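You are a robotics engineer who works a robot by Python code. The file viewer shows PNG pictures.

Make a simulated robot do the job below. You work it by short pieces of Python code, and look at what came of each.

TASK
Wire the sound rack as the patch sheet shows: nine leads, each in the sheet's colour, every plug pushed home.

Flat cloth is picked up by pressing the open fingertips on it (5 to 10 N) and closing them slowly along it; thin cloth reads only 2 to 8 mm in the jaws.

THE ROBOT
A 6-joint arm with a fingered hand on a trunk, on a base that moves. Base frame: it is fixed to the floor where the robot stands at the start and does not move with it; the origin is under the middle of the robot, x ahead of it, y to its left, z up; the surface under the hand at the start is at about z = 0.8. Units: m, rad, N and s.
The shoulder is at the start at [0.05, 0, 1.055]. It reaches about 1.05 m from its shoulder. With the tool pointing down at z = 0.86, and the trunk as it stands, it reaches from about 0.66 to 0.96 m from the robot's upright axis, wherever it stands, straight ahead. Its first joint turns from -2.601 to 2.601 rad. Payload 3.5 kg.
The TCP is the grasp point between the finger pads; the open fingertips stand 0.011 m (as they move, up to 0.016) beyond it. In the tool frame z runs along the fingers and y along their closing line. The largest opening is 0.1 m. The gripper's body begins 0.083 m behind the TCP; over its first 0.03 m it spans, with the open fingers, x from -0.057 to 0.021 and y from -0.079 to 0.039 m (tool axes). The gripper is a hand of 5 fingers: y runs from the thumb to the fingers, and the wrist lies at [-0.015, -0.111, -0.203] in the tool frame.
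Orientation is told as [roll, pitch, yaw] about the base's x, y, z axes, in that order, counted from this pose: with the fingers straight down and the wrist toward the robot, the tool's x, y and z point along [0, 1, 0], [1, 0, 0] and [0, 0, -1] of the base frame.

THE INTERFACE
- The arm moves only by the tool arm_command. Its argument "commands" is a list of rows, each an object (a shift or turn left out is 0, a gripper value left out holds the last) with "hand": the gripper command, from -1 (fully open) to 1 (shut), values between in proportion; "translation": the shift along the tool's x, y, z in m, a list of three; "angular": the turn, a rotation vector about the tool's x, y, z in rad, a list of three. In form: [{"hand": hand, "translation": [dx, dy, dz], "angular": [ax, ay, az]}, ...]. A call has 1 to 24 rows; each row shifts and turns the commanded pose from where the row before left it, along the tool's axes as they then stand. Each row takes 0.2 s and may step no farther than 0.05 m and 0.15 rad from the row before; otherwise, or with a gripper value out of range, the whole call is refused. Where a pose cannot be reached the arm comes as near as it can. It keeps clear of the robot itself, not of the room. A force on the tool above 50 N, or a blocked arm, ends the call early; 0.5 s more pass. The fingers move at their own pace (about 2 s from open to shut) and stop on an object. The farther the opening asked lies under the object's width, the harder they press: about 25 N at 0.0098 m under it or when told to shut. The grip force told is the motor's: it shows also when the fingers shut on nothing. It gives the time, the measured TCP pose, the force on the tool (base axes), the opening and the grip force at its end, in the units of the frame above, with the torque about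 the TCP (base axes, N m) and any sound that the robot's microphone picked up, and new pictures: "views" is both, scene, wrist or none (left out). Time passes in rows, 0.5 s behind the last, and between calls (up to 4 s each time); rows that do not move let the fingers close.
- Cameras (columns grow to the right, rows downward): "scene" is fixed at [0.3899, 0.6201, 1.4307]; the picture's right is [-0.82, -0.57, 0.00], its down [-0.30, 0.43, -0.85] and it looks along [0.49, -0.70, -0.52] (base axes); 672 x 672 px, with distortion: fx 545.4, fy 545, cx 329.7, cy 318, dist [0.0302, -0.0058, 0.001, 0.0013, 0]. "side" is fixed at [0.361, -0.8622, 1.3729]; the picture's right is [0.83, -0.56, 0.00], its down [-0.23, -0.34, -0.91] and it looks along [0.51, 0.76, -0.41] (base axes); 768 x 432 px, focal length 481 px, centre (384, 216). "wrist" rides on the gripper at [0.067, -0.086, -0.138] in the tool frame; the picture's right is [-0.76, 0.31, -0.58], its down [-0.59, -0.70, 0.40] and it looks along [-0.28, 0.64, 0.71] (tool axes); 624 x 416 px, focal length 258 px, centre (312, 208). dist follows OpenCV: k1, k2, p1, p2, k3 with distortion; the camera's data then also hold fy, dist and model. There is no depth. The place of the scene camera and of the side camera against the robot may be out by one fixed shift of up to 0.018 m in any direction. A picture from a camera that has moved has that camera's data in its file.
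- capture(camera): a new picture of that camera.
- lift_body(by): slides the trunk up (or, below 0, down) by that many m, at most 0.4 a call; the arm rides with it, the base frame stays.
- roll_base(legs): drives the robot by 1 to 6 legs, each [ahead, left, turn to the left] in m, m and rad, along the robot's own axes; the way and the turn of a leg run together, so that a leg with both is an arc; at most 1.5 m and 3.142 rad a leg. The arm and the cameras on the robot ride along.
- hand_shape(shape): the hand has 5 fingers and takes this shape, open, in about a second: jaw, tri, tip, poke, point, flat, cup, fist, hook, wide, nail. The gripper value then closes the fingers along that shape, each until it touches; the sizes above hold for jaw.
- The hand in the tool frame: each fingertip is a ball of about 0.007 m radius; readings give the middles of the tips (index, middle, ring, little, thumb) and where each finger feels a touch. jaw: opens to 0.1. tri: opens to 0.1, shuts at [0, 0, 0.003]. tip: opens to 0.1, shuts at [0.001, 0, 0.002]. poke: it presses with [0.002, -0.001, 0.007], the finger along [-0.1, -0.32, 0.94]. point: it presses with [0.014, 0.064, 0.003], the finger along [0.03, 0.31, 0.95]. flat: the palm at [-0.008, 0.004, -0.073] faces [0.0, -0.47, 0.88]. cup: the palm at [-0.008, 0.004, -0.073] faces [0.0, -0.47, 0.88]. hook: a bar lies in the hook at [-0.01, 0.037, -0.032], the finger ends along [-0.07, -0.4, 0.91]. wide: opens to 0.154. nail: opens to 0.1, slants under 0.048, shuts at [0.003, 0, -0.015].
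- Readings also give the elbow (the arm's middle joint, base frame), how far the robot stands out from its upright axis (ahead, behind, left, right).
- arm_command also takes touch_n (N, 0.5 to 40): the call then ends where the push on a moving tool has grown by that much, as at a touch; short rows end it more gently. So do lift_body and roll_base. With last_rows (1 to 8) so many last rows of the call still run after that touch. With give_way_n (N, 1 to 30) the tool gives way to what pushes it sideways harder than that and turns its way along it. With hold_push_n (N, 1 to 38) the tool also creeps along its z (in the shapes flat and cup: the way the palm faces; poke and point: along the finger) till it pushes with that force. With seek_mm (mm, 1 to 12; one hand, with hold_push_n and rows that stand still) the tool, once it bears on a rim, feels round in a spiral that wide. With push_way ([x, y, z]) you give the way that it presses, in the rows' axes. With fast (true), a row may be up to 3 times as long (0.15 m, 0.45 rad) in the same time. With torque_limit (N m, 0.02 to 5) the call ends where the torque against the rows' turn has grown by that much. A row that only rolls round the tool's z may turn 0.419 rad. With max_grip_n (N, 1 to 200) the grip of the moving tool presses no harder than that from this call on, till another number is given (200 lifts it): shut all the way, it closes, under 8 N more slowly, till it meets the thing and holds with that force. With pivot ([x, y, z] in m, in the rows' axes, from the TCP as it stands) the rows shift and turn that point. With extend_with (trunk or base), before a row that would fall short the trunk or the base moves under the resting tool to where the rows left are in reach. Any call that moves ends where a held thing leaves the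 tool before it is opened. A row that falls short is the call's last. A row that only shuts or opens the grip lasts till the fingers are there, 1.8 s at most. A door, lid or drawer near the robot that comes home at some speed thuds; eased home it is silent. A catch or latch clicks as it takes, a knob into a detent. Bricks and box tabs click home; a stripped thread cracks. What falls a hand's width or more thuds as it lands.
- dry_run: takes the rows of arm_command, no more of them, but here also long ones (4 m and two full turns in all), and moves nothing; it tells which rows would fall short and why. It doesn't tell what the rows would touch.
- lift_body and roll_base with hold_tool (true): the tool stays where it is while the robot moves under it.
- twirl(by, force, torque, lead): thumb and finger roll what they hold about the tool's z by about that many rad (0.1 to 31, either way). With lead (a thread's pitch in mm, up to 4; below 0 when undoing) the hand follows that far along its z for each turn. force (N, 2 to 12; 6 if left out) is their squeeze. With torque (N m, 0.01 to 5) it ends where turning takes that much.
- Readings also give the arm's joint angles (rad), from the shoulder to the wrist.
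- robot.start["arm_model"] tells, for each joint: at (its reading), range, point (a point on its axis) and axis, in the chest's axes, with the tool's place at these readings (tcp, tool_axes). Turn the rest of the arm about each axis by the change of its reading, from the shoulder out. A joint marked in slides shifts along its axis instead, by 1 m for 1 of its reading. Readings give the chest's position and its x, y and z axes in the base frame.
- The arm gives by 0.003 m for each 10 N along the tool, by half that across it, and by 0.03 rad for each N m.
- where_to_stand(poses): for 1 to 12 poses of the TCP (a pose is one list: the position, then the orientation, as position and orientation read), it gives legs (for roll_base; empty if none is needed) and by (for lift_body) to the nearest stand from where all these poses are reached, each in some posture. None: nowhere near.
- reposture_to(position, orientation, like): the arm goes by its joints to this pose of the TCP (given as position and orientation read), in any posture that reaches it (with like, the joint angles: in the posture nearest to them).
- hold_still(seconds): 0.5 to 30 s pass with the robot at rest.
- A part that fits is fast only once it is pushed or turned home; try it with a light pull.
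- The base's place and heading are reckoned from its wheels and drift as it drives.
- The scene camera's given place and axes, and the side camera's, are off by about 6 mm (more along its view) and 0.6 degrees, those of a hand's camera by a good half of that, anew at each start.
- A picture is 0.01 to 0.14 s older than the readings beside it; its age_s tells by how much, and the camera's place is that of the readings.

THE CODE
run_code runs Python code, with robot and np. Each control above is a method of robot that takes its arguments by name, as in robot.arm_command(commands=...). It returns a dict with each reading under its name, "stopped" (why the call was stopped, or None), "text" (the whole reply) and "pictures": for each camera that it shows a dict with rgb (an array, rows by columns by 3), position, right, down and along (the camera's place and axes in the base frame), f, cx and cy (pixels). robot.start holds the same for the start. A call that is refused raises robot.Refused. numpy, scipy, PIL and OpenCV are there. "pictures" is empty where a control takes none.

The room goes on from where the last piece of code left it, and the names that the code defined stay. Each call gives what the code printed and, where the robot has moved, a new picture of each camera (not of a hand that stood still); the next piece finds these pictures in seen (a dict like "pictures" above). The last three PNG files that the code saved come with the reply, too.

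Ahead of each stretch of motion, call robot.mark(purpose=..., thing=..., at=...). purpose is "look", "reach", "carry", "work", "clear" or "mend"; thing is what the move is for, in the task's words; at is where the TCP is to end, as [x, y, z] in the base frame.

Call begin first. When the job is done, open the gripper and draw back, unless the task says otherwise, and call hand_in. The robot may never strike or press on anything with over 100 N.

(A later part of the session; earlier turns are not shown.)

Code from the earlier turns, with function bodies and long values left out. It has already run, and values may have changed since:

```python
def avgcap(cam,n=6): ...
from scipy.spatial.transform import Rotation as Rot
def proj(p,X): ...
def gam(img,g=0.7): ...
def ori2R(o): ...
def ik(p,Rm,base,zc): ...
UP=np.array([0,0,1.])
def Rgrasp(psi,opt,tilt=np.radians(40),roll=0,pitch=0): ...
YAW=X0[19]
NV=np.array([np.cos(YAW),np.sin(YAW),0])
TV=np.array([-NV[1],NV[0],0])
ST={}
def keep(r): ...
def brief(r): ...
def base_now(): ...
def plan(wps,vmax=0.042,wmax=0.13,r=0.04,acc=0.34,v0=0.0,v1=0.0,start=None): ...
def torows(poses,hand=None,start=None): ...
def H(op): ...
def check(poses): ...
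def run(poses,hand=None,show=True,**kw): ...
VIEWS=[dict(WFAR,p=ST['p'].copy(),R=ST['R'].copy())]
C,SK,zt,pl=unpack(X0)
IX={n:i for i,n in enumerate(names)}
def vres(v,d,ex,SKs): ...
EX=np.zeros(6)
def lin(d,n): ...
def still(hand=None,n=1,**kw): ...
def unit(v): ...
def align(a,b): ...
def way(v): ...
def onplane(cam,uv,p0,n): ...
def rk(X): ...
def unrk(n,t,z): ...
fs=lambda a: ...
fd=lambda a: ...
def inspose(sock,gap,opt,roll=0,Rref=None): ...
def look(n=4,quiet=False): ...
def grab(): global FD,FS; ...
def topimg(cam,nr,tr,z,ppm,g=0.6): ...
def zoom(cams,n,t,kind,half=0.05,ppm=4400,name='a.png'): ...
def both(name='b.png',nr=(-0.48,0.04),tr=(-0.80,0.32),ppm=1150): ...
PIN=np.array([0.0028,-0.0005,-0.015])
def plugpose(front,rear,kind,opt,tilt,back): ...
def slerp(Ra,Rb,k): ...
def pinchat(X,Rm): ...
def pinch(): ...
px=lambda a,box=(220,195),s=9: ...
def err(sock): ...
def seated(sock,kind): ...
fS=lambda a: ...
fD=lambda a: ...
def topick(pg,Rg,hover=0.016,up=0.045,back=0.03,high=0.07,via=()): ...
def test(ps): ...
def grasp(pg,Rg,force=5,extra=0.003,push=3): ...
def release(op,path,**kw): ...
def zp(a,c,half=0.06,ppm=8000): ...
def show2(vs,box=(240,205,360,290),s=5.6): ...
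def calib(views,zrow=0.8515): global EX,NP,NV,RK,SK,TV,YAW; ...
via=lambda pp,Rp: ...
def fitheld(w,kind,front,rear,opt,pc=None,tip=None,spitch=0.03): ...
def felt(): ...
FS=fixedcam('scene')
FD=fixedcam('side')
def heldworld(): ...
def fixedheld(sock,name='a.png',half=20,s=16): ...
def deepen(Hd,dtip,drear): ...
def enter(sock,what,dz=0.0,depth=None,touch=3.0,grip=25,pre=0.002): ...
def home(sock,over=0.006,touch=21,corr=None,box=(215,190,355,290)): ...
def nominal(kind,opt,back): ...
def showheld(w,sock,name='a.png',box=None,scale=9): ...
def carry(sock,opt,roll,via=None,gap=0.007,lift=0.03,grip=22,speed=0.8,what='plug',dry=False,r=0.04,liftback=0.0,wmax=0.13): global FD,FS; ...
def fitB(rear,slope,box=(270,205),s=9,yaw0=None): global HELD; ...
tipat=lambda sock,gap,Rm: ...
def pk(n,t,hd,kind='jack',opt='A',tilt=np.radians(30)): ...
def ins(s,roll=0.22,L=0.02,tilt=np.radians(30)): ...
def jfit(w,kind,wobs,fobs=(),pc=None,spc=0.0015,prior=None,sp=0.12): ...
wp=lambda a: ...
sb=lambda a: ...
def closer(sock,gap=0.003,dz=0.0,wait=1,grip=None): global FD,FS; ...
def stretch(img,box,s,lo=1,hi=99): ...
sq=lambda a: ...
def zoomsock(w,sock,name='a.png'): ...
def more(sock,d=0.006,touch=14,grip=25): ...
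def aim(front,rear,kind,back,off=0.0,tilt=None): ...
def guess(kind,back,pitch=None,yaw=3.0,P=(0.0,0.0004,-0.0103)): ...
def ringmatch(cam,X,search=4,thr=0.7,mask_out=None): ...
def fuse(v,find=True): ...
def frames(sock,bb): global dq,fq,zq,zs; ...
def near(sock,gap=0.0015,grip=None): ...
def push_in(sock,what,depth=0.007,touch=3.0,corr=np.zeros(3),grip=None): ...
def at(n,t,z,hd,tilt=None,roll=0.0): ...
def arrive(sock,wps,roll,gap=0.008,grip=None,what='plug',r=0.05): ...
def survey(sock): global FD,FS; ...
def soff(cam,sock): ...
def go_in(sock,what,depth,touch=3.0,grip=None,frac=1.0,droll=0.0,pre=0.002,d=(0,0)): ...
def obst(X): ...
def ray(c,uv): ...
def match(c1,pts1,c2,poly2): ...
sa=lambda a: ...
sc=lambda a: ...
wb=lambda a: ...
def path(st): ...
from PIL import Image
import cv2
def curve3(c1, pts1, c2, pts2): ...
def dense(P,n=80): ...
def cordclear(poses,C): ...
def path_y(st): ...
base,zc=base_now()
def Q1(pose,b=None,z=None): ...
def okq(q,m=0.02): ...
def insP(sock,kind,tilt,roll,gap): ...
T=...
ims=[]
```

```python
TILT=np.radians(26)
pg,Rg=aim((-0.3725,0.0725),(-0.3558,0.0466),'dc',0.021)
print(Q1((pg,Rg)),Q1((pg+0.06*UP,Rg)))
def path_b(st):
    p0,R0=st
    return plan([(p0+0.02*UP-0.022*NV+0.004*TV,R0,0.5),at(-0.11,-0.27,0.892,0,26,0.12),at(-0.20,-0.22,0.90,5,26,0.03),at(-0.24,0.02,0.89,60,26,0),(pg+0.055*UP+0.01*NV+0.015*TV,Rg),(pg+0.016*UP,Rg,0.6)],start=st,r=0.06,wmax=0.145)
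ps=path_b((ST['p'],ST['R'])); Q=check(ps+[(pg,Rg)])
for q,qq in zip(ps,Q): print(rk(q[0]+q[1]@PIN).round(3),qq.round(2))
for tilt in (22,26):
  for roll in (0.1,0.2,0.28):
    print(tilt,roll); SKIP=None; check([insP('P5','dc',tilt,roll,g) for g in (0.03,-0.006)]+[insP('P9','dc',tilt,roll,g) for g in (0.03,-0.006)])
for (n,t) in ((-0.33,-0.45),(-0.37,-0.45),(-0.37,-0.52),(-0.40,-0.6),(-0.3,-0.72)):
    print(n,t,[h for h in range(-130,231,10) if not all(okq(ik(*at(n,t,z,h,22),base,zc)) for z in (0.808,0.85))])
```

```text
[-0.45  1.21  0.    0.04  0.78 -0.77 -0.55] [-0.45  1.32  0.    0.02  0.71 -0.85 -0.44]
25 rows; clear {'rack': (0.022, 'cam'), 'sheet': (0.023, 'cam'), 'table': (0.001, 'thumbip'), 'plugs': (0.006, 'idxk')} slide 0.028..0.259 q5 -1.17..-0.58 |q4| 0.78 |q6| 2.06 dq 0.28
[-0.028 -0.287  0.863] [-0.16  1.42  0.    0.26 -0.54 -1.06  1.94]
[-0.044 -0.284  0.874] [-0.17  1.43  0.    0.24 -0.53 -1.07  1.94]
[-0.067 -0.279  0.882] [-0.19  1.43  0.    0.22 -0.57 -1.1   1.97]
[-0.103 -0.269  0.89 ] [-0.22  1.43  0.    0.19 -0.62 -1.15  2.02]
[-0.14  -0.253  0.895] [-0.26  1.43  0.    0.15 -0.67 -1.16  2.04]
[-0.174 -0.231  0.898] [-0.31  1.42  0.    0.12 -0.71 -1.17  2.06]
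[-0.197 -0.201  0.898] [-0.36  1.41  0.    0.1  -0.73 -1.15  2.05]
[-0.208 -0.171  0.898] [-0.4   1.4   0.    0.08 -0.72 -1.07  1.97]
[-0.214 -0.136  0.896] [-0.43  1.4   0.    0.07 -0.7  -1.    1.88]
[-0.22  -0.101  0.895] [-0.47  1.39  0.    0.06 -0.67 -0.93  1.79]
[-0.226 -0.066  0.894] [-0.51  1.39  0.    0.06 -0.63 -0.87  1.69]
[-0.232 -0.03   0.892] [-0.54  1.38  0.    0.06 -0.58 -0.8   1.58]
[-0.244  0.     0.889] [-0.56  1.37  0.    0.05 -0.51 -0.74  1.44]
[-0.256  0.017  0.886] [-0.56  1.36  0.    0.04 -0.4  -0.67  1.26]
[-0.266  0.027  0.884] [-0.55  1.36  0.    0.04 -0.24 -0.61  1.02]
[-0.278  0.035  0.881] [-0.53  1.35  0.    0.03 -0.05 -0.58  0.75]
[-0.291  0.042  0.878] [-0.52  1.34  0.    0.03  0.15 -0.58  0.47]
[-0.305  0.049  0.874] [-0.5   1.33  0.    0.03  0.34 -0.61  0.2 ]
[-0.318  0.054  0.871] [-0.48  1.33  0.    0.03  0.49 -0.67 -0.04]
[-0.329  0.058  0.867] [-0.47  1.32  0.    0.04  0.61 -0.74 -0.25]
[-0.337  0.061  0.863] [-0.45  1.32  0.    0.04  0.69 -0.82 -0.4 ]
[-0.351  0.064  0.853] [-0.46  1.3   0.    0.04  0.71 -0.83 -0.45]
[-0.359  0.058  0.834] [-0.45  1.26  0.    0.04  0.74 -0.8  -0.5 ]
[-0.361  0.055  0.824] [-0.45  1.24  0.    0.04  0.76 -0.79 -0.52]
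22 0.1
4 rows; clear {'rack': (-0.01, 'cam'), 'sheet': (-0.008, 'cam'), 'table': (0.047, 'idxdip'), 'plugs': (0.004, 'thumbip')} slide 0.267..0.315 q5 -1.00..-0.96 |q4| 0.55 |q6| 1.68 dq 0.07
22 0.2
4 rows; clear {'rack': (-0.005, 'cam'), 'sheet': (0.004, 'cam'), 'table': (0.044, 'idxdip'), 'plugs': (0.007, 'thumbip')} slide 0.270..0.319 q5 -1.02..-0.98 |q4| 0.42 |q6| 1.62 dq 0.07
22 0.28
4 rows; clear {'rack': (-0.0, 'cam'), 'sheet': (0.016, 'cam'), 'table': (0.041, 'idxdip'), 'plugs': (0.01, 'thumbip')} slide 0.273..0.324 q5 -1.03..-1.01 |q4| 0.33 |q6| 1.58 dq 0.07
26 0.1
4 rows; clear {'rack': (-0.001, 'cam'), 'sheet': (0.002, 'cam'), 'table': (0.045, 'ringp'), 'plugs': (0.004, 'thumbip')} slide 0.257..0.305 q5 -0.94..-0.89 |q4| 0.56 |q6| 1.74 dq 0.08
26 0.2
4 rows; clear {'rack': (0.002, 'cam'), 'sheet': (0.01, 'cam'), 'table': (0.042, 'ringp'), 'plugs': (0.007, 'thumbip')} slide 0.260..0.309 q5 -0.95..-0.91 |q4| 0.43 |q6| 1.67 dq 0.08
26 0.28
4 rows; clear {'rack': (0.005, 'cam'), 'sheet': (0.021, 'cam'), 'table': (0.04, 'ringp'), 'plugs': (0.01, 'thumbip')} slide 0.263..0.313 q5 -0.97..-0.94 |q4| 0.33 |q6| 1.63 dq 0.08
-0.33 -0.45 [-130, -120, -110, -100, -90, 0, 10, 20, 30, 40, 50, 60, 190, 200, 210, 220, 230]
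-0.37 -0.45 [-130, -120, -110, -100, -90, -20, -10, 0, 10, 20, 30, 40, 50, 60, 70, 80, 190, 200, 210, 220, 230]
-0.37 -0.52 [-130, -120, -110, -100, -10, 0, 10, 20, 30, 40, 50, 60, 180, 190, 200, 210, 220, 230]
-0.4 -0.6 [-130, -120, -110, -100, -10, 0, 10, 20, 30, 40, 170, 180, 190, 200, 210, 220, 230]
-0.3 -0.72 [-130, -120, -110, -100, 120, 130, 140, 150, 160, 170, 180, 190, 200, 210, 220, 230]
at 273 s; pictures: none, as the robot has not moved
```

```python
TILT=np.radians(28); SKIP='R_OUT'
pg,Rg=aim((-0.3725,0.0725),(-0.3558,0.0466),'dc',0.021)
def path_b(st):
    p0,R0=st
    return plan([(p0+0.02*UP-0.022*NV+0.004*TV,R0,0.5),at(-0.11,-0.27,0.892,0,27,0.12),at(-0.20,-0.22,0.90,10,28,0.03),at(-0.24,0.02,0.89,72,28,0),(pg+0.055*UP+0.01*NV+0.015*TV,Rg),(pg+0.016*UP,Rg,0.6)],start=st,r=0.06,wmax=0.147,vmax=0.047)
def letgo(op,path,op2=None,k=4,what=None,at_=None,sock=None):
    un=max(0,-np.array(ST['contact_force'])@NV)*0.0003; p0=ST['p'].copy(); R_=ST['R'].copy()
    ps=path((p0,R_)); Q=check(ps)
    assert Q[:,3].min()>0.003 and Q[:,3].max()<0.332 and abs(Q[:,5]).max()<2.005 and abs(Q[:,6]).max()<3.0
    hs=[None]*len(ps)
    if op2 is not None: hs[k]=H(op2)
    r1=torows([(p0-un*NV,R_)])+[{'hand':H(op)}]; r2=torows(ps,hs,start=(p0,R_))
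    robot.mark(purpose="clear",thing=sock,at=[float(x) for x in ps[min(2,len(ps)-1)][0]])
    k0=max(0,len(r2)-24) 
    keep(robot.arm_command(commands=r1+r2[:k0]))
    robot.mark(purpose="reach" if what else "clear",thing=what or sock,at=[float(x) for x in (at_ if at_ is not None else ps[-1][0])])
    r=keep(robot.arm_command(commands=r2[k0:])); brief(r); print('   off target mm',((ST['p']-ps[-1][0])*1000).round(1)); return r
print(len(path_b((ST['p'],ST['R'])))); check([(pg,Rg)])
r=letgo(0.019,path_b,0.023,5,what="second black lead's first plug",at_=pg,sock="orange lead's first plug")
SKIP=None
w=look(6); grab()
c_=(-0.363,0.058); zoom([w['cam']|{'rgb':gam(w['rgb'])}],*c_,'dc',0.06,8000); print(rk(pinch()))
```

```text
22
1 rows; clear {'rack': (0.292, 'litk'), 'sheet': (0.336, 'litk'), 'table': (0.001, 'thumbip'), 'plugs': (0.247, 'litk')} slide 0.044..0.044 q5 -0.79..-0.79 |q4| 0.82 |q6| 0.57 dq 0.00
22 rows; clear {'rack': (0.024, 'cam'), 'sheet': (0.025, 'cam'), 'table': (0.017, 'thumbip'), 'plugs': (0.005, 'idxk')} slide 0.035..0.257 q5 -1.14..-0.57 |q4| 0.80 |q6| 2.04 dq 0.28
time: 279.9 | position: [0.683, 0.1385, 0.8095] | orientation: [0.495, -0.004, 0.702] | contact_force: [0.3, -0.2, 0.5] | wrist_torque: [-0.02, -0.01, 0.02] | opening: 0.0221 | finger_force: 0.1 | fingertips: [[0.0026, 0.0181, -0.0137], [-0.008, -0.0124, -0.0322], [-0.0243, -0.0172, -0.0404], [-0.0332, -0.0163, -0.049], [0.0028, -0.0189, -0.0142]] | joint angles: [-0.435, 1.23, 0.0, 0.035, 0.813, -0.813, -0.555] | joints allow a turn about the tool's z of: [2.793, -2.269]
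   off target mm [-0.7 -0.4 -0.4]
look: socks [] d [ -0.4   0.4   0.3  -1.  -19.5 232.1] res []
[-0.3602  0.0496  0.8211]
at 280 s; pictures: scene, wrist, side, a.png
```

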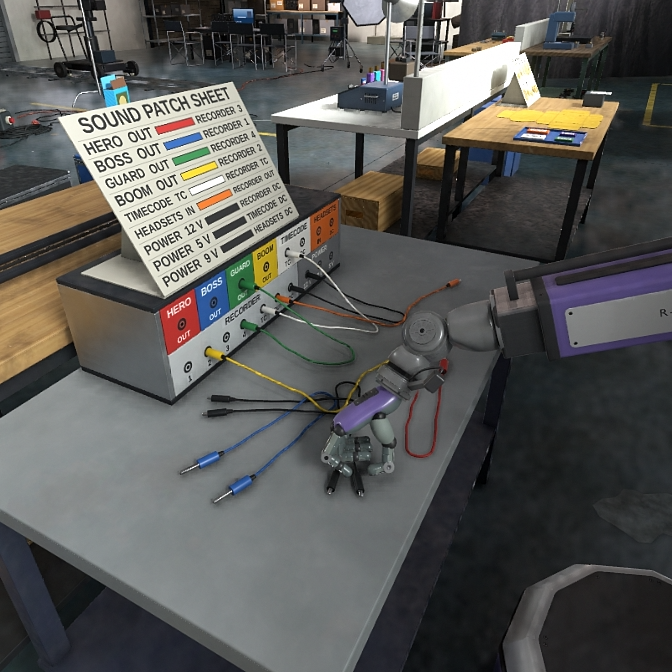

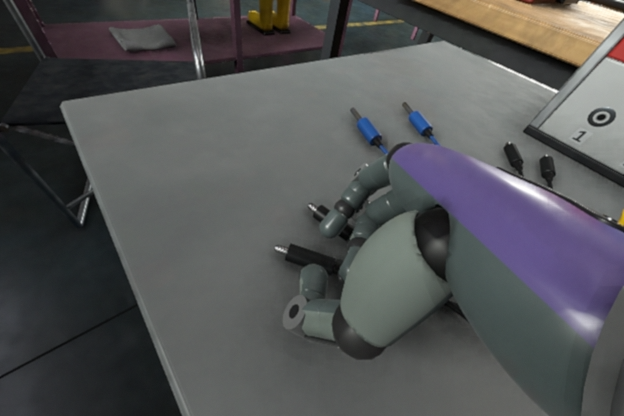

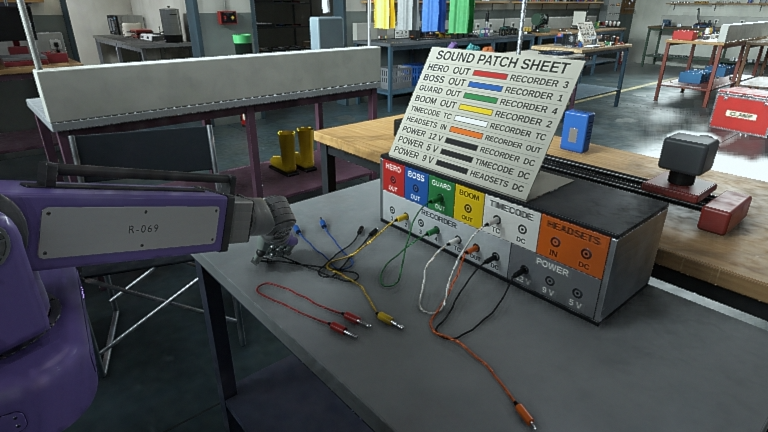

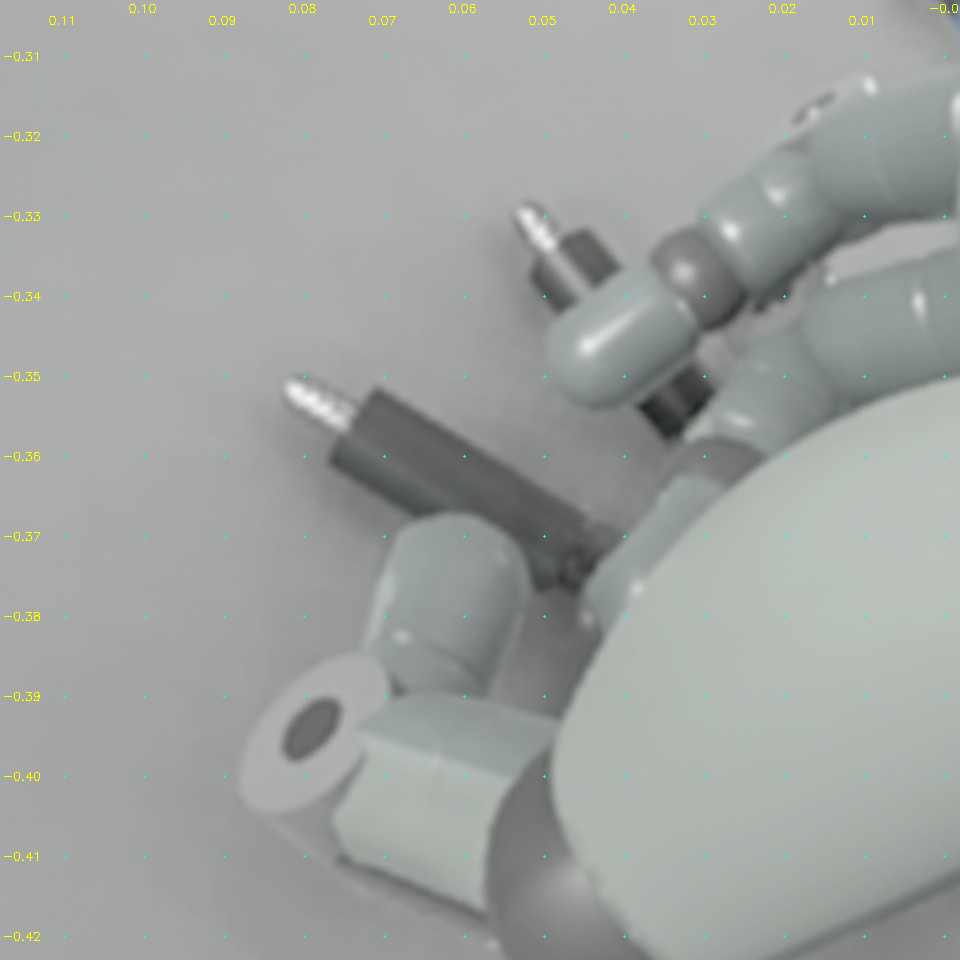

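```python
print(np.round(vres(w,np.zeros(6),EX,SK),1)); print(Rot.from_matrix(w['R']@Rg.T).as_rotvec(), Rot.from_matrix(w['tR']@Rg.T).as_rotvec())
```

```text
[   0.     0.     0.     0.     0.     0.     0.9   -0.8   -0.7   37.2  373.  -660.7]
[ 0.084   0.7411 -1.3176] [ 0.0094  0.7113 -1.0945]
at 280 s; pictures: none, as the robot has not moved
```

```python
R0=np.array([[0.,1,0],[1,0,0],[0,0,-1]]); ST['R']=ori2R(ST['orientation']); ST['p']=np.array(ST['position']); VIEWS.pop()
import dis,types
def gl(code):
    s={i.argval for i in dis.get_instructions(code) if i.opname=='LOAD_GLOBAL'}
    for k in code.co_consts:
        if isinstance(k,types.CodeType): s|=gl(k)
    return s
USEDG={}
for k_,f_ in list(globals().items()):
    if isinstance(f_,types.FunctionType) and f_.__globals__ is globals():
        for g_ in gl(f_.__code__):
            if g_ in globals() and not callable(globals()[g_]) and not isinstance(globals()[g_],types.ModuleType): USEDG.setdefault(g_,[]).append(k_)
print({k:v[:3] for k,v in USEDG.items()})
w=look(6); print(Rot.from_matrix(ST['R']@Rg.T).as_rotvec())
c_=(-0.363,0.058); zoom([w['cam']|{'rgb':gam(w['rgb'])}],*c_,'dc',0.06,8000); print(rk(pinch()))
```

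```text
{'robot': ['avgcap', 'run', 'still'], 'R0': ['f', 'ori2R', 'R2ori'], 'A': ['unpack'], 'YAW': ['at', 'table', 'calib'], 'TILT': ['at', 'inspose', 'fitheld'], 'PIN': ['at', 'plugpose', 'pinchat'], 'AX': ['fk'], 'AM': ['fk'], 'PT': ['fk'], 'SH': ['ik'], 'WT': ['ik', 'table'], 'RT6': ['ik'], 'UP': ['Rgrasp', 'findsock', 'socks'], 'PL': ['table'], 'NV': ['table', 'calib', 'inspose'], 'NP': ['table', 'rk'], 'SK': ['table', 'obst', 'calib'], 'names': ['table', 'fuse', 'look'], 'ST': ['keep', 'base_now', 'plan'], 'IX': ['obst', 'inspose', 'showheld'], 'SKIP': ['obst'], 'USED': ['obst', 'fuse', 'home'], 'SPH': ['check', 'cordclear'], 'VIEWS': ['wview'], 'TM': ['findsock'], 'TPL': ['findsock'], 'RES': ['findsock'], 'TV': ['findsock', 'rk', 'unrk'], 'US': ['socks'], 'ZS': ['socks'], 'CM0': ['mkcam', 'campose'], 'CP0': ['mkcam', 'campose'], 'SIG': ['vres'], 'RK0': ['calib', 'fixedcam'], 'RK': ['calib', 'fixedcam'], 'EX': ['calib', 'fuse', 'tcam'], 'DIM': ['overlay', 'plugpose', 'fitheld'], 'HELD': ['inspose', 'showheld', 'carry'], 'C': ['fixedcam'], 'FS': ['grab', 'both', 'carry'], 'FD': ['grab', 'both', 'carry'], 'ZA': ['zoom'], 'ZG': ['plugpose', 'pk'], 'db': ['path'], 'Rg': ['path', 'path_y', 'path_b'], 'pg': ['path', 'path_y', 'path_b'], 'PC': ['fitheld', 'nominal'], 'PCB': ['nominal'], 'RI': ['ringmatch'], 'RO': ['ringmatch'], 'zc': ['Q1'], 'base': ['Q1']}
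look: socks ['R1'] d [-0.1 -0.9  1.1  0.3 -0.9 -3. ] res [0.05]
[0.0077 0.0001 0.0063]
[-0.362   0.0535  0.8251]
at 280 s; pictures: a.png
```

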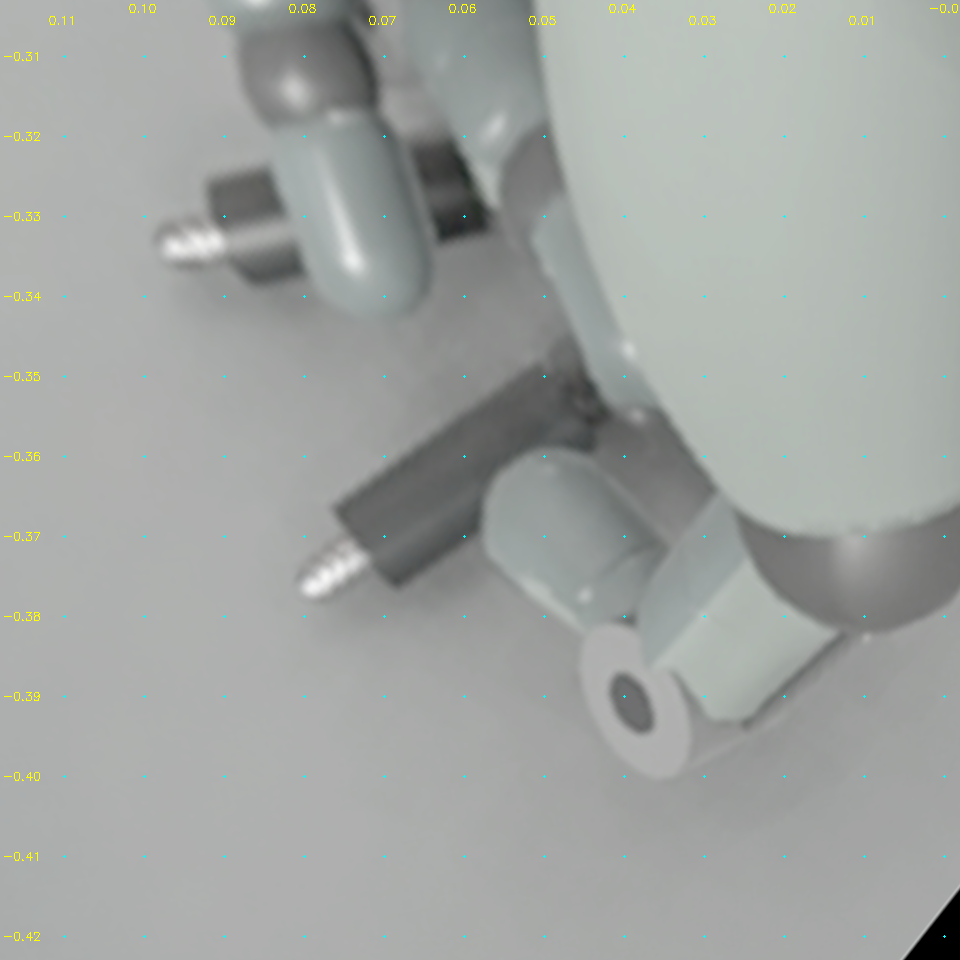

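```python
pg,Rg=aim(zp((366,548),c_),zp((568,405),c_),'dc',0.021)
HELD=guess('dc',0.021,yaw=2,P=(0.0005,0.0004,-0.0106))
w0,w1=grasp(pg,Rg); show2((w0,w1))
```

```text
down: [0.6846, 0.1383, 0.7964] [0.8, 0.6, 2.3] [[-0.0021, 0.0331, -0.0239], None, None, None, None] stopped in row 5: the force on
pinch [-0.3598  0.0546  0.8112]
time: 283.7 | position: [0.6851, 0.1393, 0.7969] | orientation: [0.484, 0.008, 0.732] | contact_force: [-1.1, -1.0, 4.7] | mean force: [-0.33, -0.91, 3.21] | wrist_torque: [0.0, 0.0, 0.02] | opening: 0.0035 | finger_force: 4.8 | fingertips: [[0.0041, 0.0083, -0.0166], [-0.0084, -0.0165, -0.0451], [-0.0238, -0.0188, -0.0507], [-0.0321, -0.0169, -0.0597], [0.0028, -0.0112, -0.014]] | touch: [[0.0021, 0.0054, -0.0115], -, -, -, [0.0031, -0.0059, -0.0099]] | joint angles: [-0.431, 1.215, 0.0, 0.047, 0.812, -0.829, -0.588] | joints allow a turn about the tool's z of: [2.793, -2.269]
pinch [-0.3595  0.0542  0.8115]
at 284 s; pictures: scene, wrist, side, a.png
```

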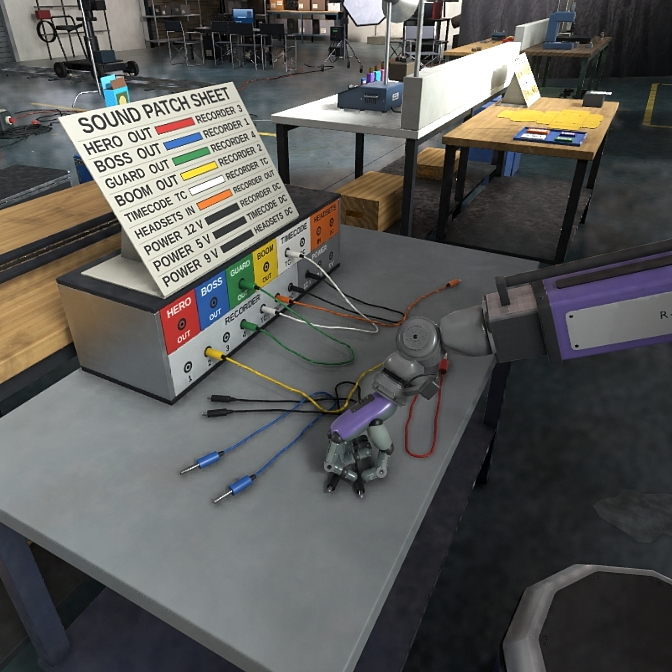

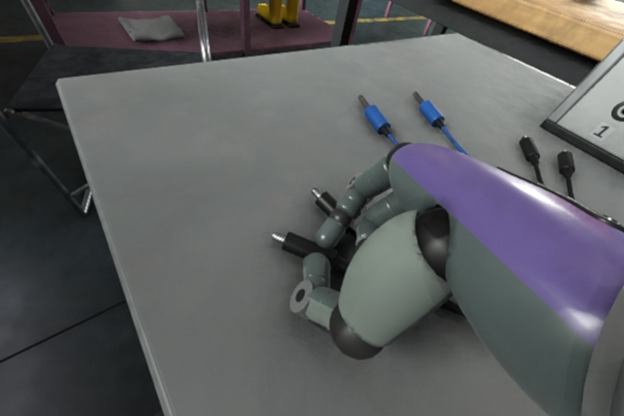

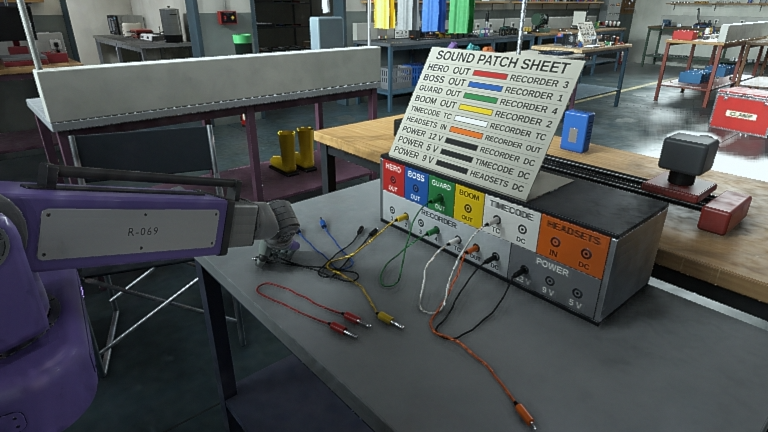

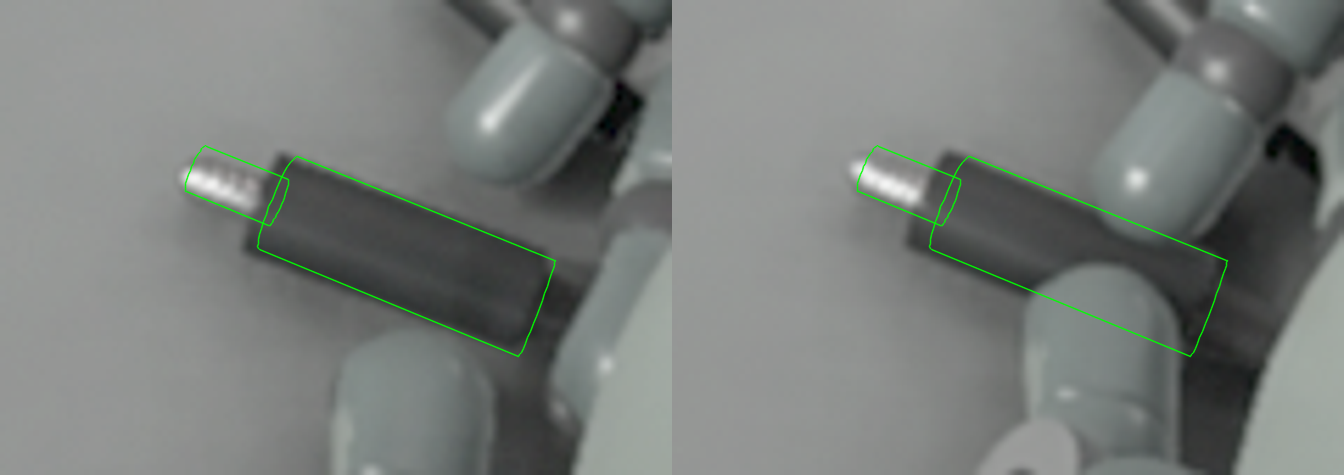

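```python
for i,v in enumerate(VIEWS):
    if 'tp' in v:
        P_=rk(v['tp']+v['tR']@PIN)
        if P_[2]<0.8135: print(i,P_.round(4),'raw z %.4f'%(v['p']+v['R']@PIN)[2],'tilt %.0f'%np.degrees(np.arcsin(v['tR'][2,0])),v['tips'][0],v['tips'][4])
print(PIN,felt()); FS['rgb']=avgcap('scene',12)['rgb']
u,v=proj(FS,pinch())[0].round().astype(int); Image.fromarray(cv2.resize(gam(FS['rgb'][v-40:v+30,u-45:u+45]),None,fx=14,fy=14,interpolation=cv2.INTER_CUBIC)).save('a.png')
```

```text
8 [-0.0414 -0.4855  0.8092] raw z 0.8089 tilt 27 [ 0.0033  0.0183 -0.0153] [ 0.0028 -0.0189 -0.0149]
9 [-0.0415 -0.4845  0.8089] raw z 0.8085 tilt 27 [ 0.0033  0.0098 -0.0148] [ 0.0027 -0.0133 -0.0145]
17 [-0.0377 -0.5745  0.8099] raw z 0.8094 tilt 31 [ 0.0035  0.018  -0.0144] [ 0.0011 -0.0192 -0.0152]
18 [-0.0371 -0.5747  0.8082] raw z 0.8077 tilt 31 [ 0.0039  0.0097 -0.0149] [ 0.0036 -0.0126 -0.0164]
24 [-0.1935 -0.2619  0.81  ] raw z 0.8093 tilt 27 [ 0.0032  0.0187 -0.0143] [ 0.0021 -0.0203 -0.0148]
25 [-0.1941 -0.2628  0.8077] raw z 0.8079 tilt 27 [ 0.0041  0.0124 -0.0145] [ 0.0025 -0.0128 -0.0148]
31 [-0.0913 -0.2288  0.8087] raw z 0.8101 tilt -47 [ 0.0031  0.0178 -0.0138] [ 0.0023 -0.0198 -0.0156]
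32 [-0.0913 -0.229   0.8083] raw z 0.8097 tilt -47 [ 0.0043  0.0102 -0.0157] [ 0.0026 -0.0118 -0.0142]
34 [-0.0511 -0.2166  0.8083] raw z 0.8086 tilt -47 [ 0.0028  0.0187 -0.013 ] [ 0.0025 -0.0191 -0.0148]
35 [-0.0512 -0.2163  0.8083] raw z 0.8087 tilt -47 [ 0.0032  0.0108 -0.0155] [ 0.0034 -0.0124 -0.0151]
41 [-0.0423 -0.2686  0.81  ] raw z 0.8087 tilt -45 [ 0.0031  0.0193 -0.0142] [ 0.0022 -0.0188 -0.0163]
42 [-0.0426 -0.2687  0.8097] raw z 0.8084 tilt -45 [ 0.0041  0.01   -0.0159] [ 0.0025 -0.012  -0.0151]
43 [-0.1068 -0.2249  0.8099] raw z 0.8090 tilt -45 [ 0.0037  0.0093 -0.0151] [ 0.0014 -0.0131 -0.0155]
48 [-0.0969 -0.2552  0.8099] raw z 0.8089 tilt 30 [ 0.0034  0.0179 -0.0134] [ 0.0038 -0.0198 -0.0166]
49 [-0.0968 -0.255   0.8088] raw z 0.8081 tilt 30 [ 0.0039  0.0095 -0.0143] [ 0.0035 -0.0117 -0.0161]
61 [-0.204  -0.1963  0.8089] raw z 0.8088 tilt 6 [ 0.0024  0.017  -0.0136] [ 0.0038 -0.0165 -0.0153]
62 [-0.3112 -0.2055  0.8093] raw z 0.8087 tilt -4 [ 0.0024  0.017  -0.0136] [ 0.0028 -0.0168 -0.0166]
63 [-0.3114 -0.2054  0.8095] raw z 0.8093 tilt -4 [ 0.0024  0.017  -0.0136] [ 0.0028 -0.0168 -0.0166]
65 [-0.1759 -0.3017  0.8102] raw z 0.8106 tilt 22 [ 0.0035  0.0173 -0.014 ] [ 0.0017 -0.0191 -0.0147]
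66 [-0.1762 -0.3016  0.8101] raw z 0.8104 tilt 22 [ 0.0032  0.01   -0.0152] [ 0.0041 -0.0151 -0.0147]
75 [-0.1619 -0.6342  0.8103] raw z 0.8099 tilt 29 [ 0.0023  0.019  -0.0142] [ 0.0034 -0.0201 -0.015 ]
76 [-0.1622 -0.6328  0.8093] raw z 0.8091 tilt 29 [ 0.0035  0.0122 -0.0155] [ 0.0027 -0.013  -0.0169]
84 [-0.2315 -0.5289  0.809 ] raw z 0.8089 tilt 23 [ 0.0027  0.0204 -0.0141] [ 0.0034 -0.0206 -0.015 ]
85 [-0.2311 -0.5271  0.8087] raw z 0.8088 tilt 23 [ 0.0044  0.0122 -0.0151] [ 0.0029 -0.0131 -0.0163]
92 [-0.3285  0.1979  0.8092] raw z 0.8087 tilt 30 [ 0.0029  0.0174 -0.0146] [ 0.0018 -0.0199 -0.016 ]
93 [-0.3277  0.1975  0.8088] raw z 0.8094 tilt 30 [ 0.0034  0.0104 -0.0157] [ 0.0036 -0.0125 -0.0145]
97 [-0.1221 -0.0437  0.8105] raw z 0.8113 tilt -4 [ 0.0032  0.0194 -0.0146] [ 0.0031 -0.0189 -0.0164]
98 [-0.122  -0.0435  0.8103] raw z 0.8114 tilt -4 [ 0.0044  0.011  -0.0154] [ 0.0024 -0.0124 -0.0152]
106 [-0.401  -0.4133  0.8103] raw z 0.8102 tilt 26 [ 0.0029  0.0193 -0.0148] [ 0.0019 -0.0192 -0.0152]
107 [-0.4019 -0.4116  0.8098] raw z 0.8100 tilt 26 [ 0.0033  0.0094 -0.0167] [ 0.003  -0.0135 -0.0146]
114 [-0.3598  0.0546  0.8112] raw z 0.8110 tilt 28 [ 0.0029  0.019  -0.0144] [ 0.0028 -0.0189 -0.0142]
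115 [-0.3595  0.0542  0.8115] raw z 0.8115 tilt 28 [ 0.0041  0.0083 -0.0166] [ 0.0028 -0.0112 -0.014 ]
[ 0.0028 -0.0005 -0.015 ] [ 0.0026 -0.0002 -0.0107]
at 284 s; pictures: a.png
```

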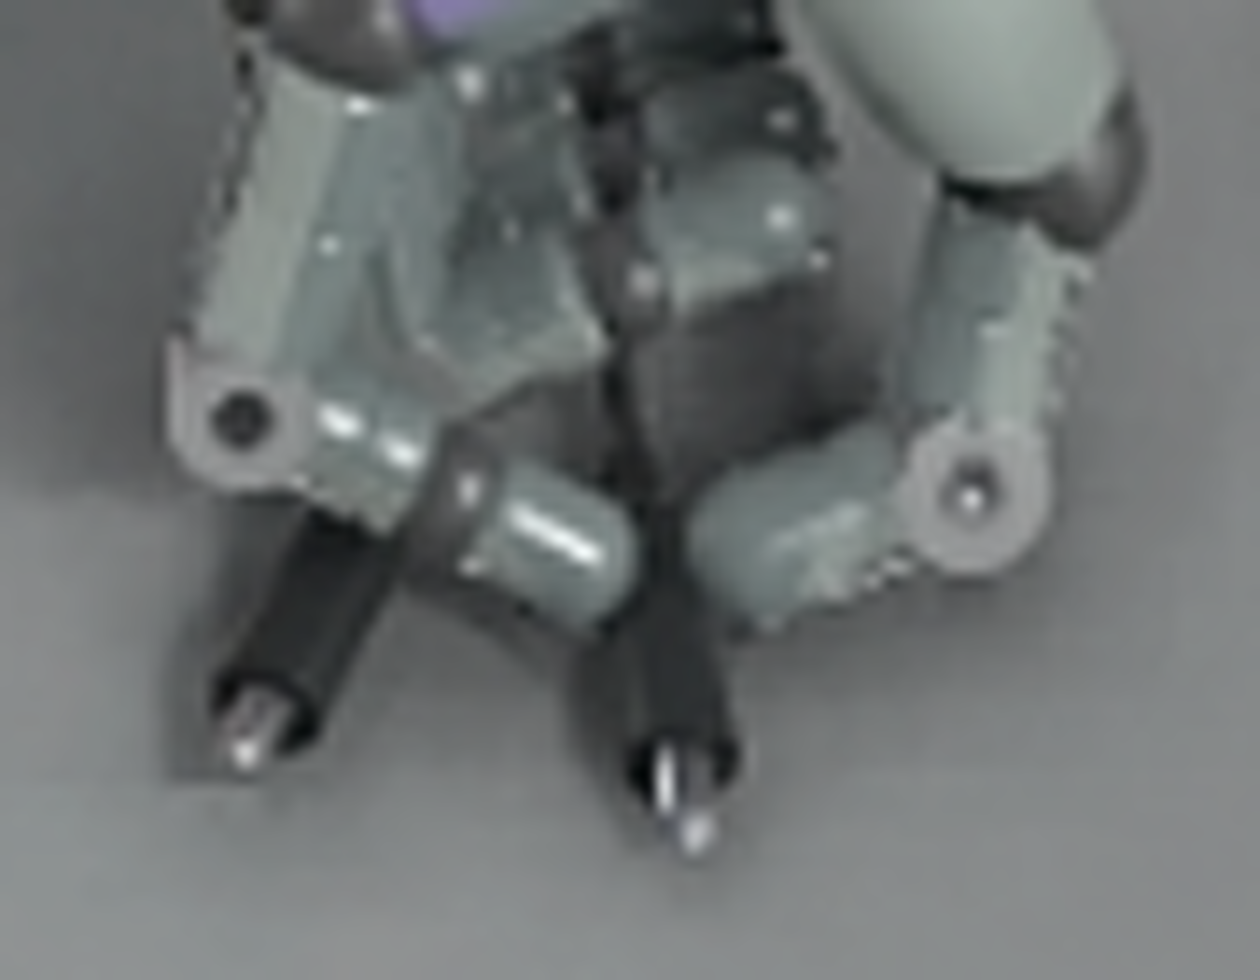

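```python
hd_=np.radians(128); dirv=np.cos(hd_)*NV+np.sin(hd_)*TV
print(Q1((ST['p']+0.028*dirv,ST['R'])))
robot.mark(purpose="mend",thing="second black lead's first plug",at=[float(x) for x in ST['p']+0.027*dirv])
rows=torows(lin(0.027*dirv,3),1.0)
r=keep(robot.arm_command(commands=rows,max_grip_n=5,hold_push_n=2,push_way=way(-UP))); brief(r)
w0=look(3,True); print(rk(pinch()),felt())
show2((w1,w0))
```

```text
[-0.49  1.21  0.    0.04  0.8  -0.79 -0.54]
time: 284.9 | position: [0.6655, 0.1574, 0.7972] | orientation: [0.484, 0.008, 0.732] | contact_force: [0.6, -1.2, 2.8] | wrist_torque: [0.03, 0.02, 0.0] | opening: 0.0033 | finger_force: 5.0 | fingertips: [[0.0041, 0.0083, -0.0166], [-0.008, -0.0161, -0.046], [-0.0233, -0.0186, -0.0526], [-0.0321, -0.0169, -0.0597], [0.0028, -0.0112, -0.014]] | touch: [[0.0018, 0.0045, -0.0124], -, -, -, [0.003, -0.0056, -0.0102]] | joint angles: [-0.483, 1.21, 0.0, 0.038, 0.801, -0.791, -0.548] | joints allow a turn about the tool's z of: [2.793, -2.269]
[-0.3764  0.0756  0.8115] [ 0.0024 -0.0006 -0.0113]
at 285 s; pictures: scene, wrist, side, a.png
```

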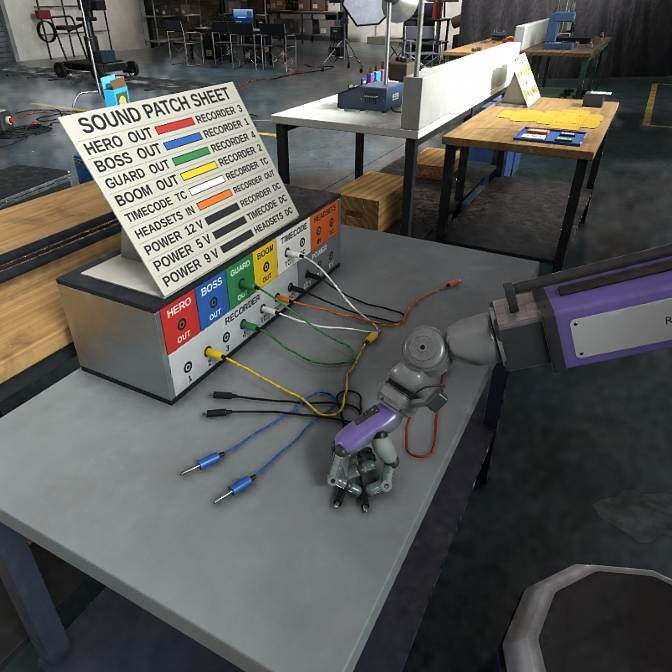

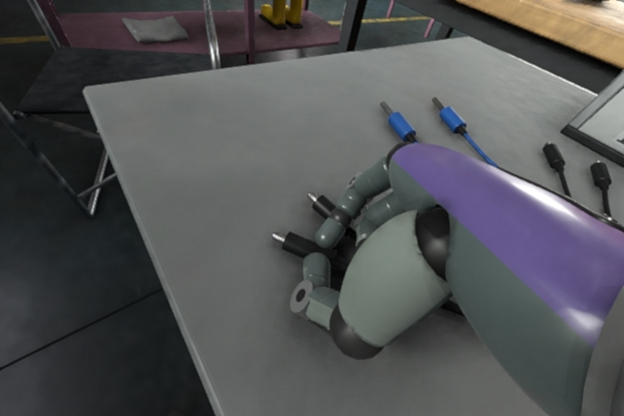

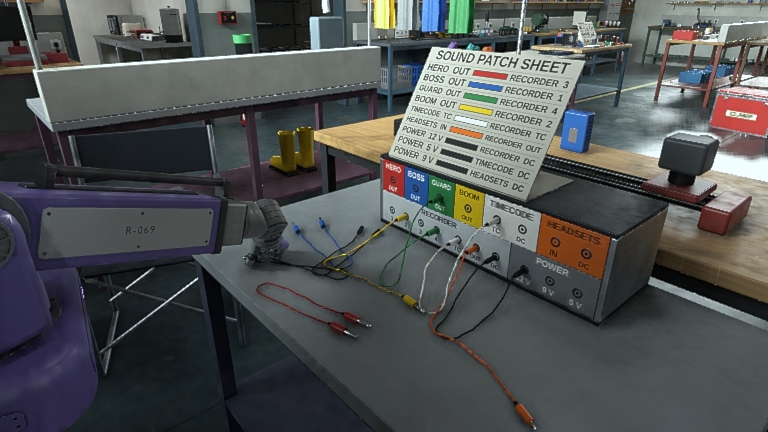

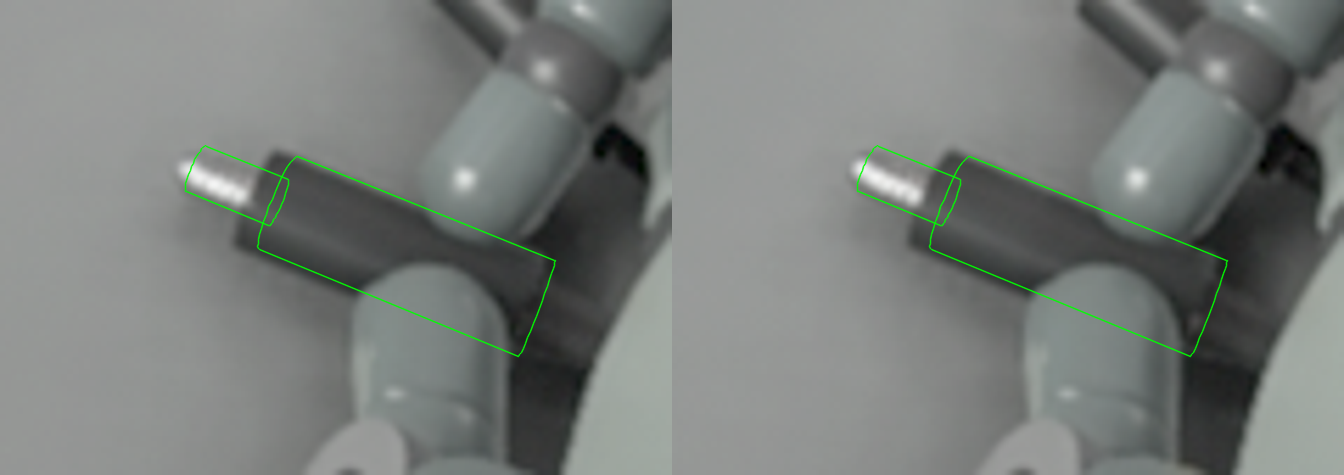

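```python
side=-np.sin(hd_)*NV+np.cos(hd_)*TV; p_=ST['p'].copy(); R_=ST['R'].copy()
Rz=Rot.from_rotvec(UP*np.radians(4)).as_matrix()
ps=[(p_+0.0035*UP+0.001*side,R_),(p_+0.005*UP+0.009*side,R_),(p_+0.004*UP+0.016*side,R_),(p_+0.0008*UP+0.017*side,R_)]
check(ps); r=run(ps,1.0,max_grip_n=5)
w0=look(4,True); print(rk(pinch()),felt()); show2((w1,w0))
c_=tuple(rk(pinch())[:2]); zoom([w0['cam']|{'rgb':gam(w0['rgb'])}],*c_,'dc',0.06,8000,'b.png')
```

```text
4 rows; clear {'rack': (0.306, 'litk'), 'sheet': (0.345, 'litk'), 'table': (0.005, 'thumbip'), 'plugs': (0.266, 'litk')} slide 0.024..0.038 q5 -0.80..-0.79 |q4| 0.81 |q6| 0.56 dq 0.01
time: 286.8 | position: [0.6541, 0.1449, 0.7975] | orientation: [0.486, 0.01, 0.733] | contact_force: [-1.4, 0.4, 2.7] | wrist_torque: [-0.01, -0.02, 0.0] | opening: 0.0028 | finger_force: 5.3 | fingertips: [[0.0041, 0.0083, -0.0166], [-0.008, -0.0161, -0.046], [-0.0233, -0.0186, -0.0526], [-0.0321, -0.0169, -0.0597], [0.0028, -0.0112, -0.014]] | touch: [[0.0017, 0.0049, -0.0111], -, -, -, [0.0022, -0.0063, -0.0088]] | joint angles: [-0.473, 1.199, 0.0, 0.024, 0.812, -0.792, -0.567] | joints allow a turn about the tool's z of: [2.967, -2.269]
   off target mm [ 0.4 -0.6 -0.2] rad [ 0.001  0.003 -0.   ]
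[-0.3896  0.0645  0.8118] [ 0.0019 -0.0007 -0.01  ]
at 287 s; pictures: scene, wrist, side, a.png, b.png
```

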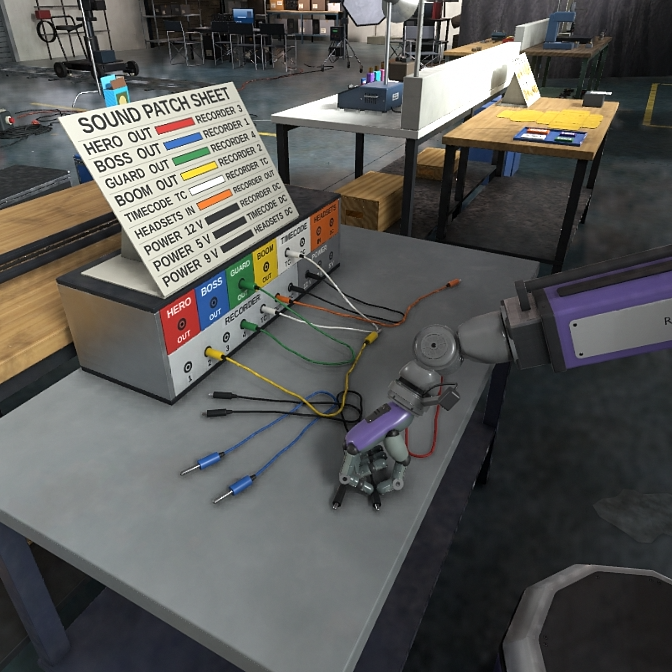

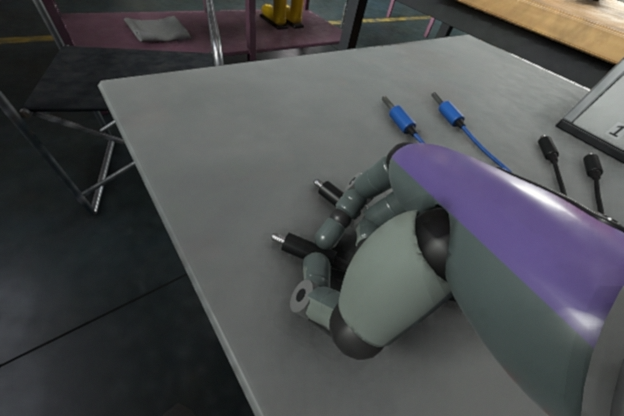

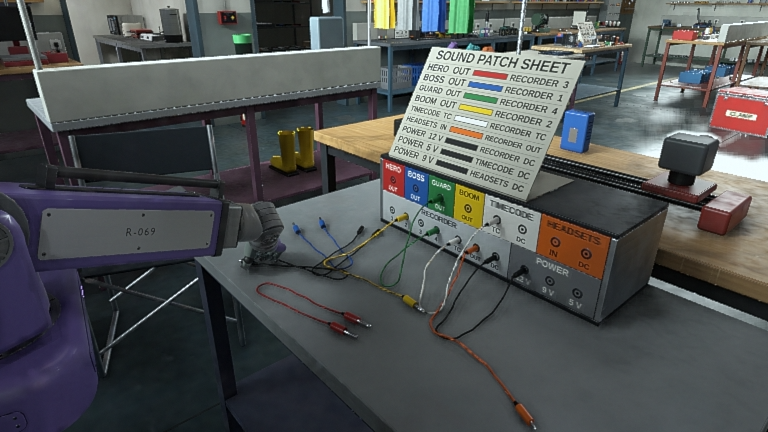

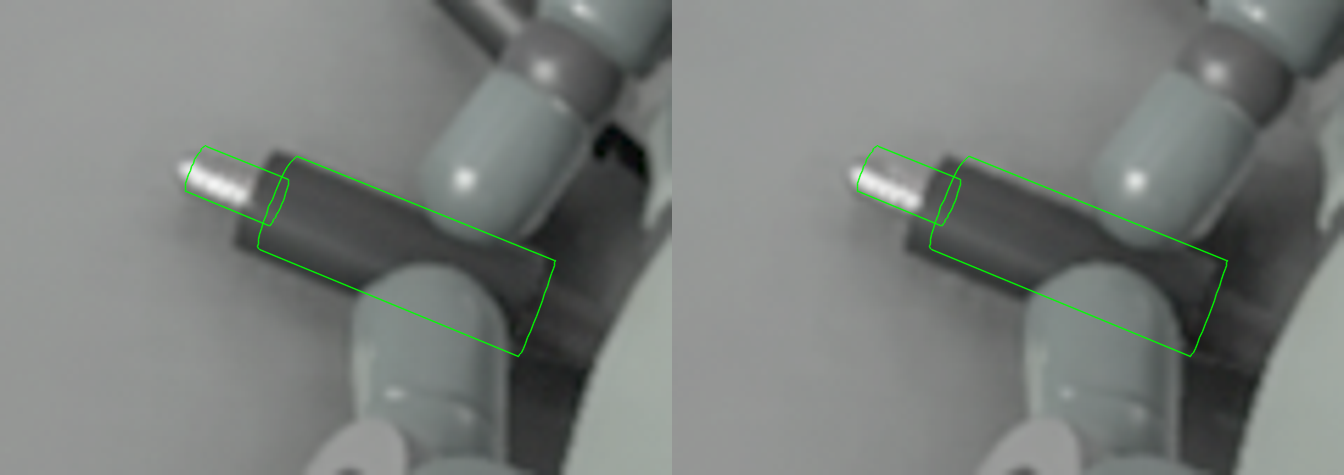

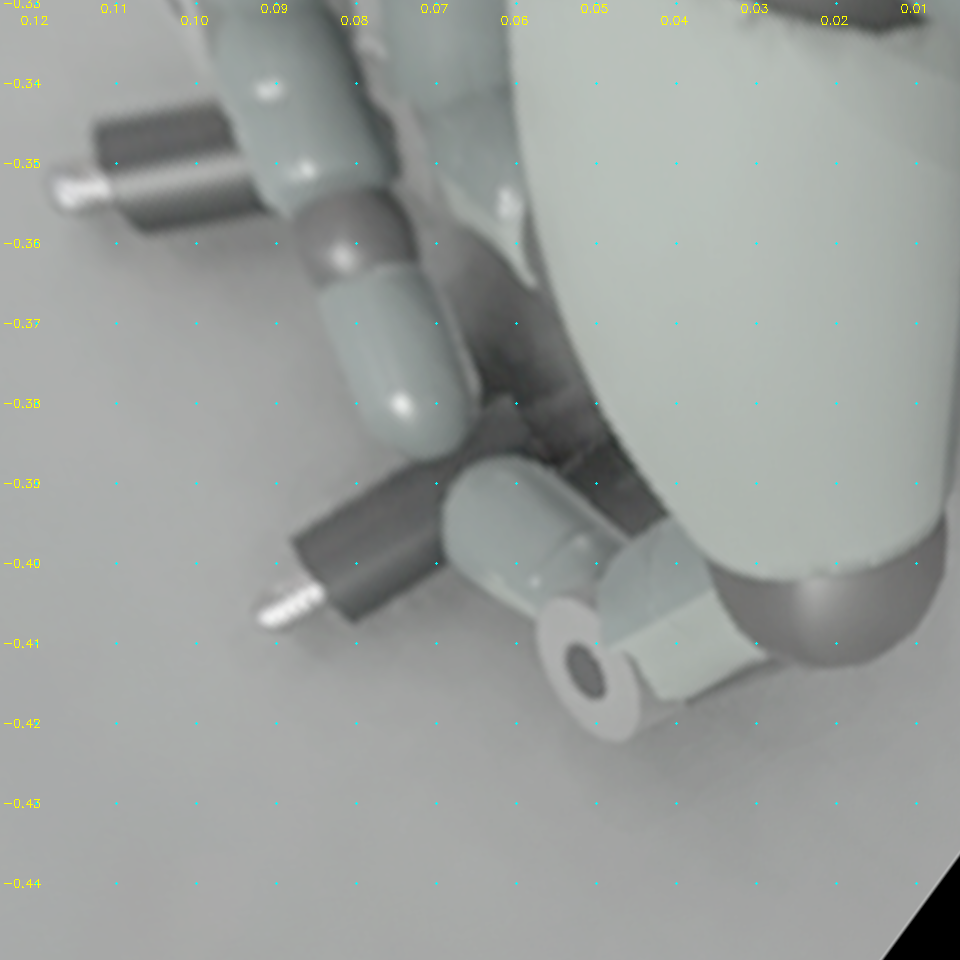

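```python
p_=ST['p'].copy(); R_=ST['R'].copy(); fw=unit(R_[:,0]*np.array([1,1,0]))
rows=[{'hand':H(0.021)}]+torows([(p_+0.0012*fw-0.0022*UP,R_)])
r=keep(robot.arm_command(commands=rows)); brief(r)
w0=look(3,True); print(rk(pinch()))
r=still(1.0,2,max_grip_n=5,hold_push_n=3,push_way=way(-UP))
w1=look(3,True); print(rk(pinch()),felt()); show2((w0,w1))
```

```text
time: 288.6 | position: [0.6526, 0.1468, 0.7949] | orientation: [0.486, 0.01, 0.733] | contact_force: [0.9, -0.7, 0.7] | wrist_torque: [0.02, 0.0, 0.03] | opening: 0.0207 | finger_force: 0.0 | fingertips: [[0.0028, 0.0174, -0.0142], [-0.0088, -0.0144, -0.0343], [-0.0236, -0.0169, -0.0422], [-0.0327, -0.016, -0.0483], [0.0033, -0.0182, -0.0152]] | touch: [[-0.0015, 0.0149, -0.0071], -, -, -, -] | joint angles: [-0.475, 1.196, 0.0, 0.024, 0.815, -0.785, -0.569] | joints allow a turn about the tool's z of: [2.967, -2.269]
[-0.3899  0.0666  0.8091]
time: 290.7 | position: [0.6529, 0.1454, 0.7941] | orientation: [0.486, 0.01, 0.733] | contact_force: [-0.6, -1.4, 2.3] | mean force: [-0.55, -0.8, 3.28] | wrist_torque: [0.0, -0.03, 0.0] | opening: 0.0055 | finger_force: 5.0 | fingertips: [[0.0035, 0.0099, -0.015], [-0.0082, -0.0155, -0.0458], [-0.0229, -0.0196, -0.0507], [-0.0315, -0.0174, -0.0596], [0.0027, -0.0114, -0.0149]] | touch: [[0.0034, 0.0053, -0.0141], -, -, -, [0.0036, -0.0068, -0.0125]] | joint angles: [-0.475, 1.194, 0.0, 0.024, 0.815, -0.785, -0.572] | joints allow a turn about the tool's z of: [2.967, -2.269]
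[-0.3908  0.0654  0.8089] [ 0.0035 -0.0007 -0.0133]
at 291 s; pictures: scene, wrist, side, a.png
```

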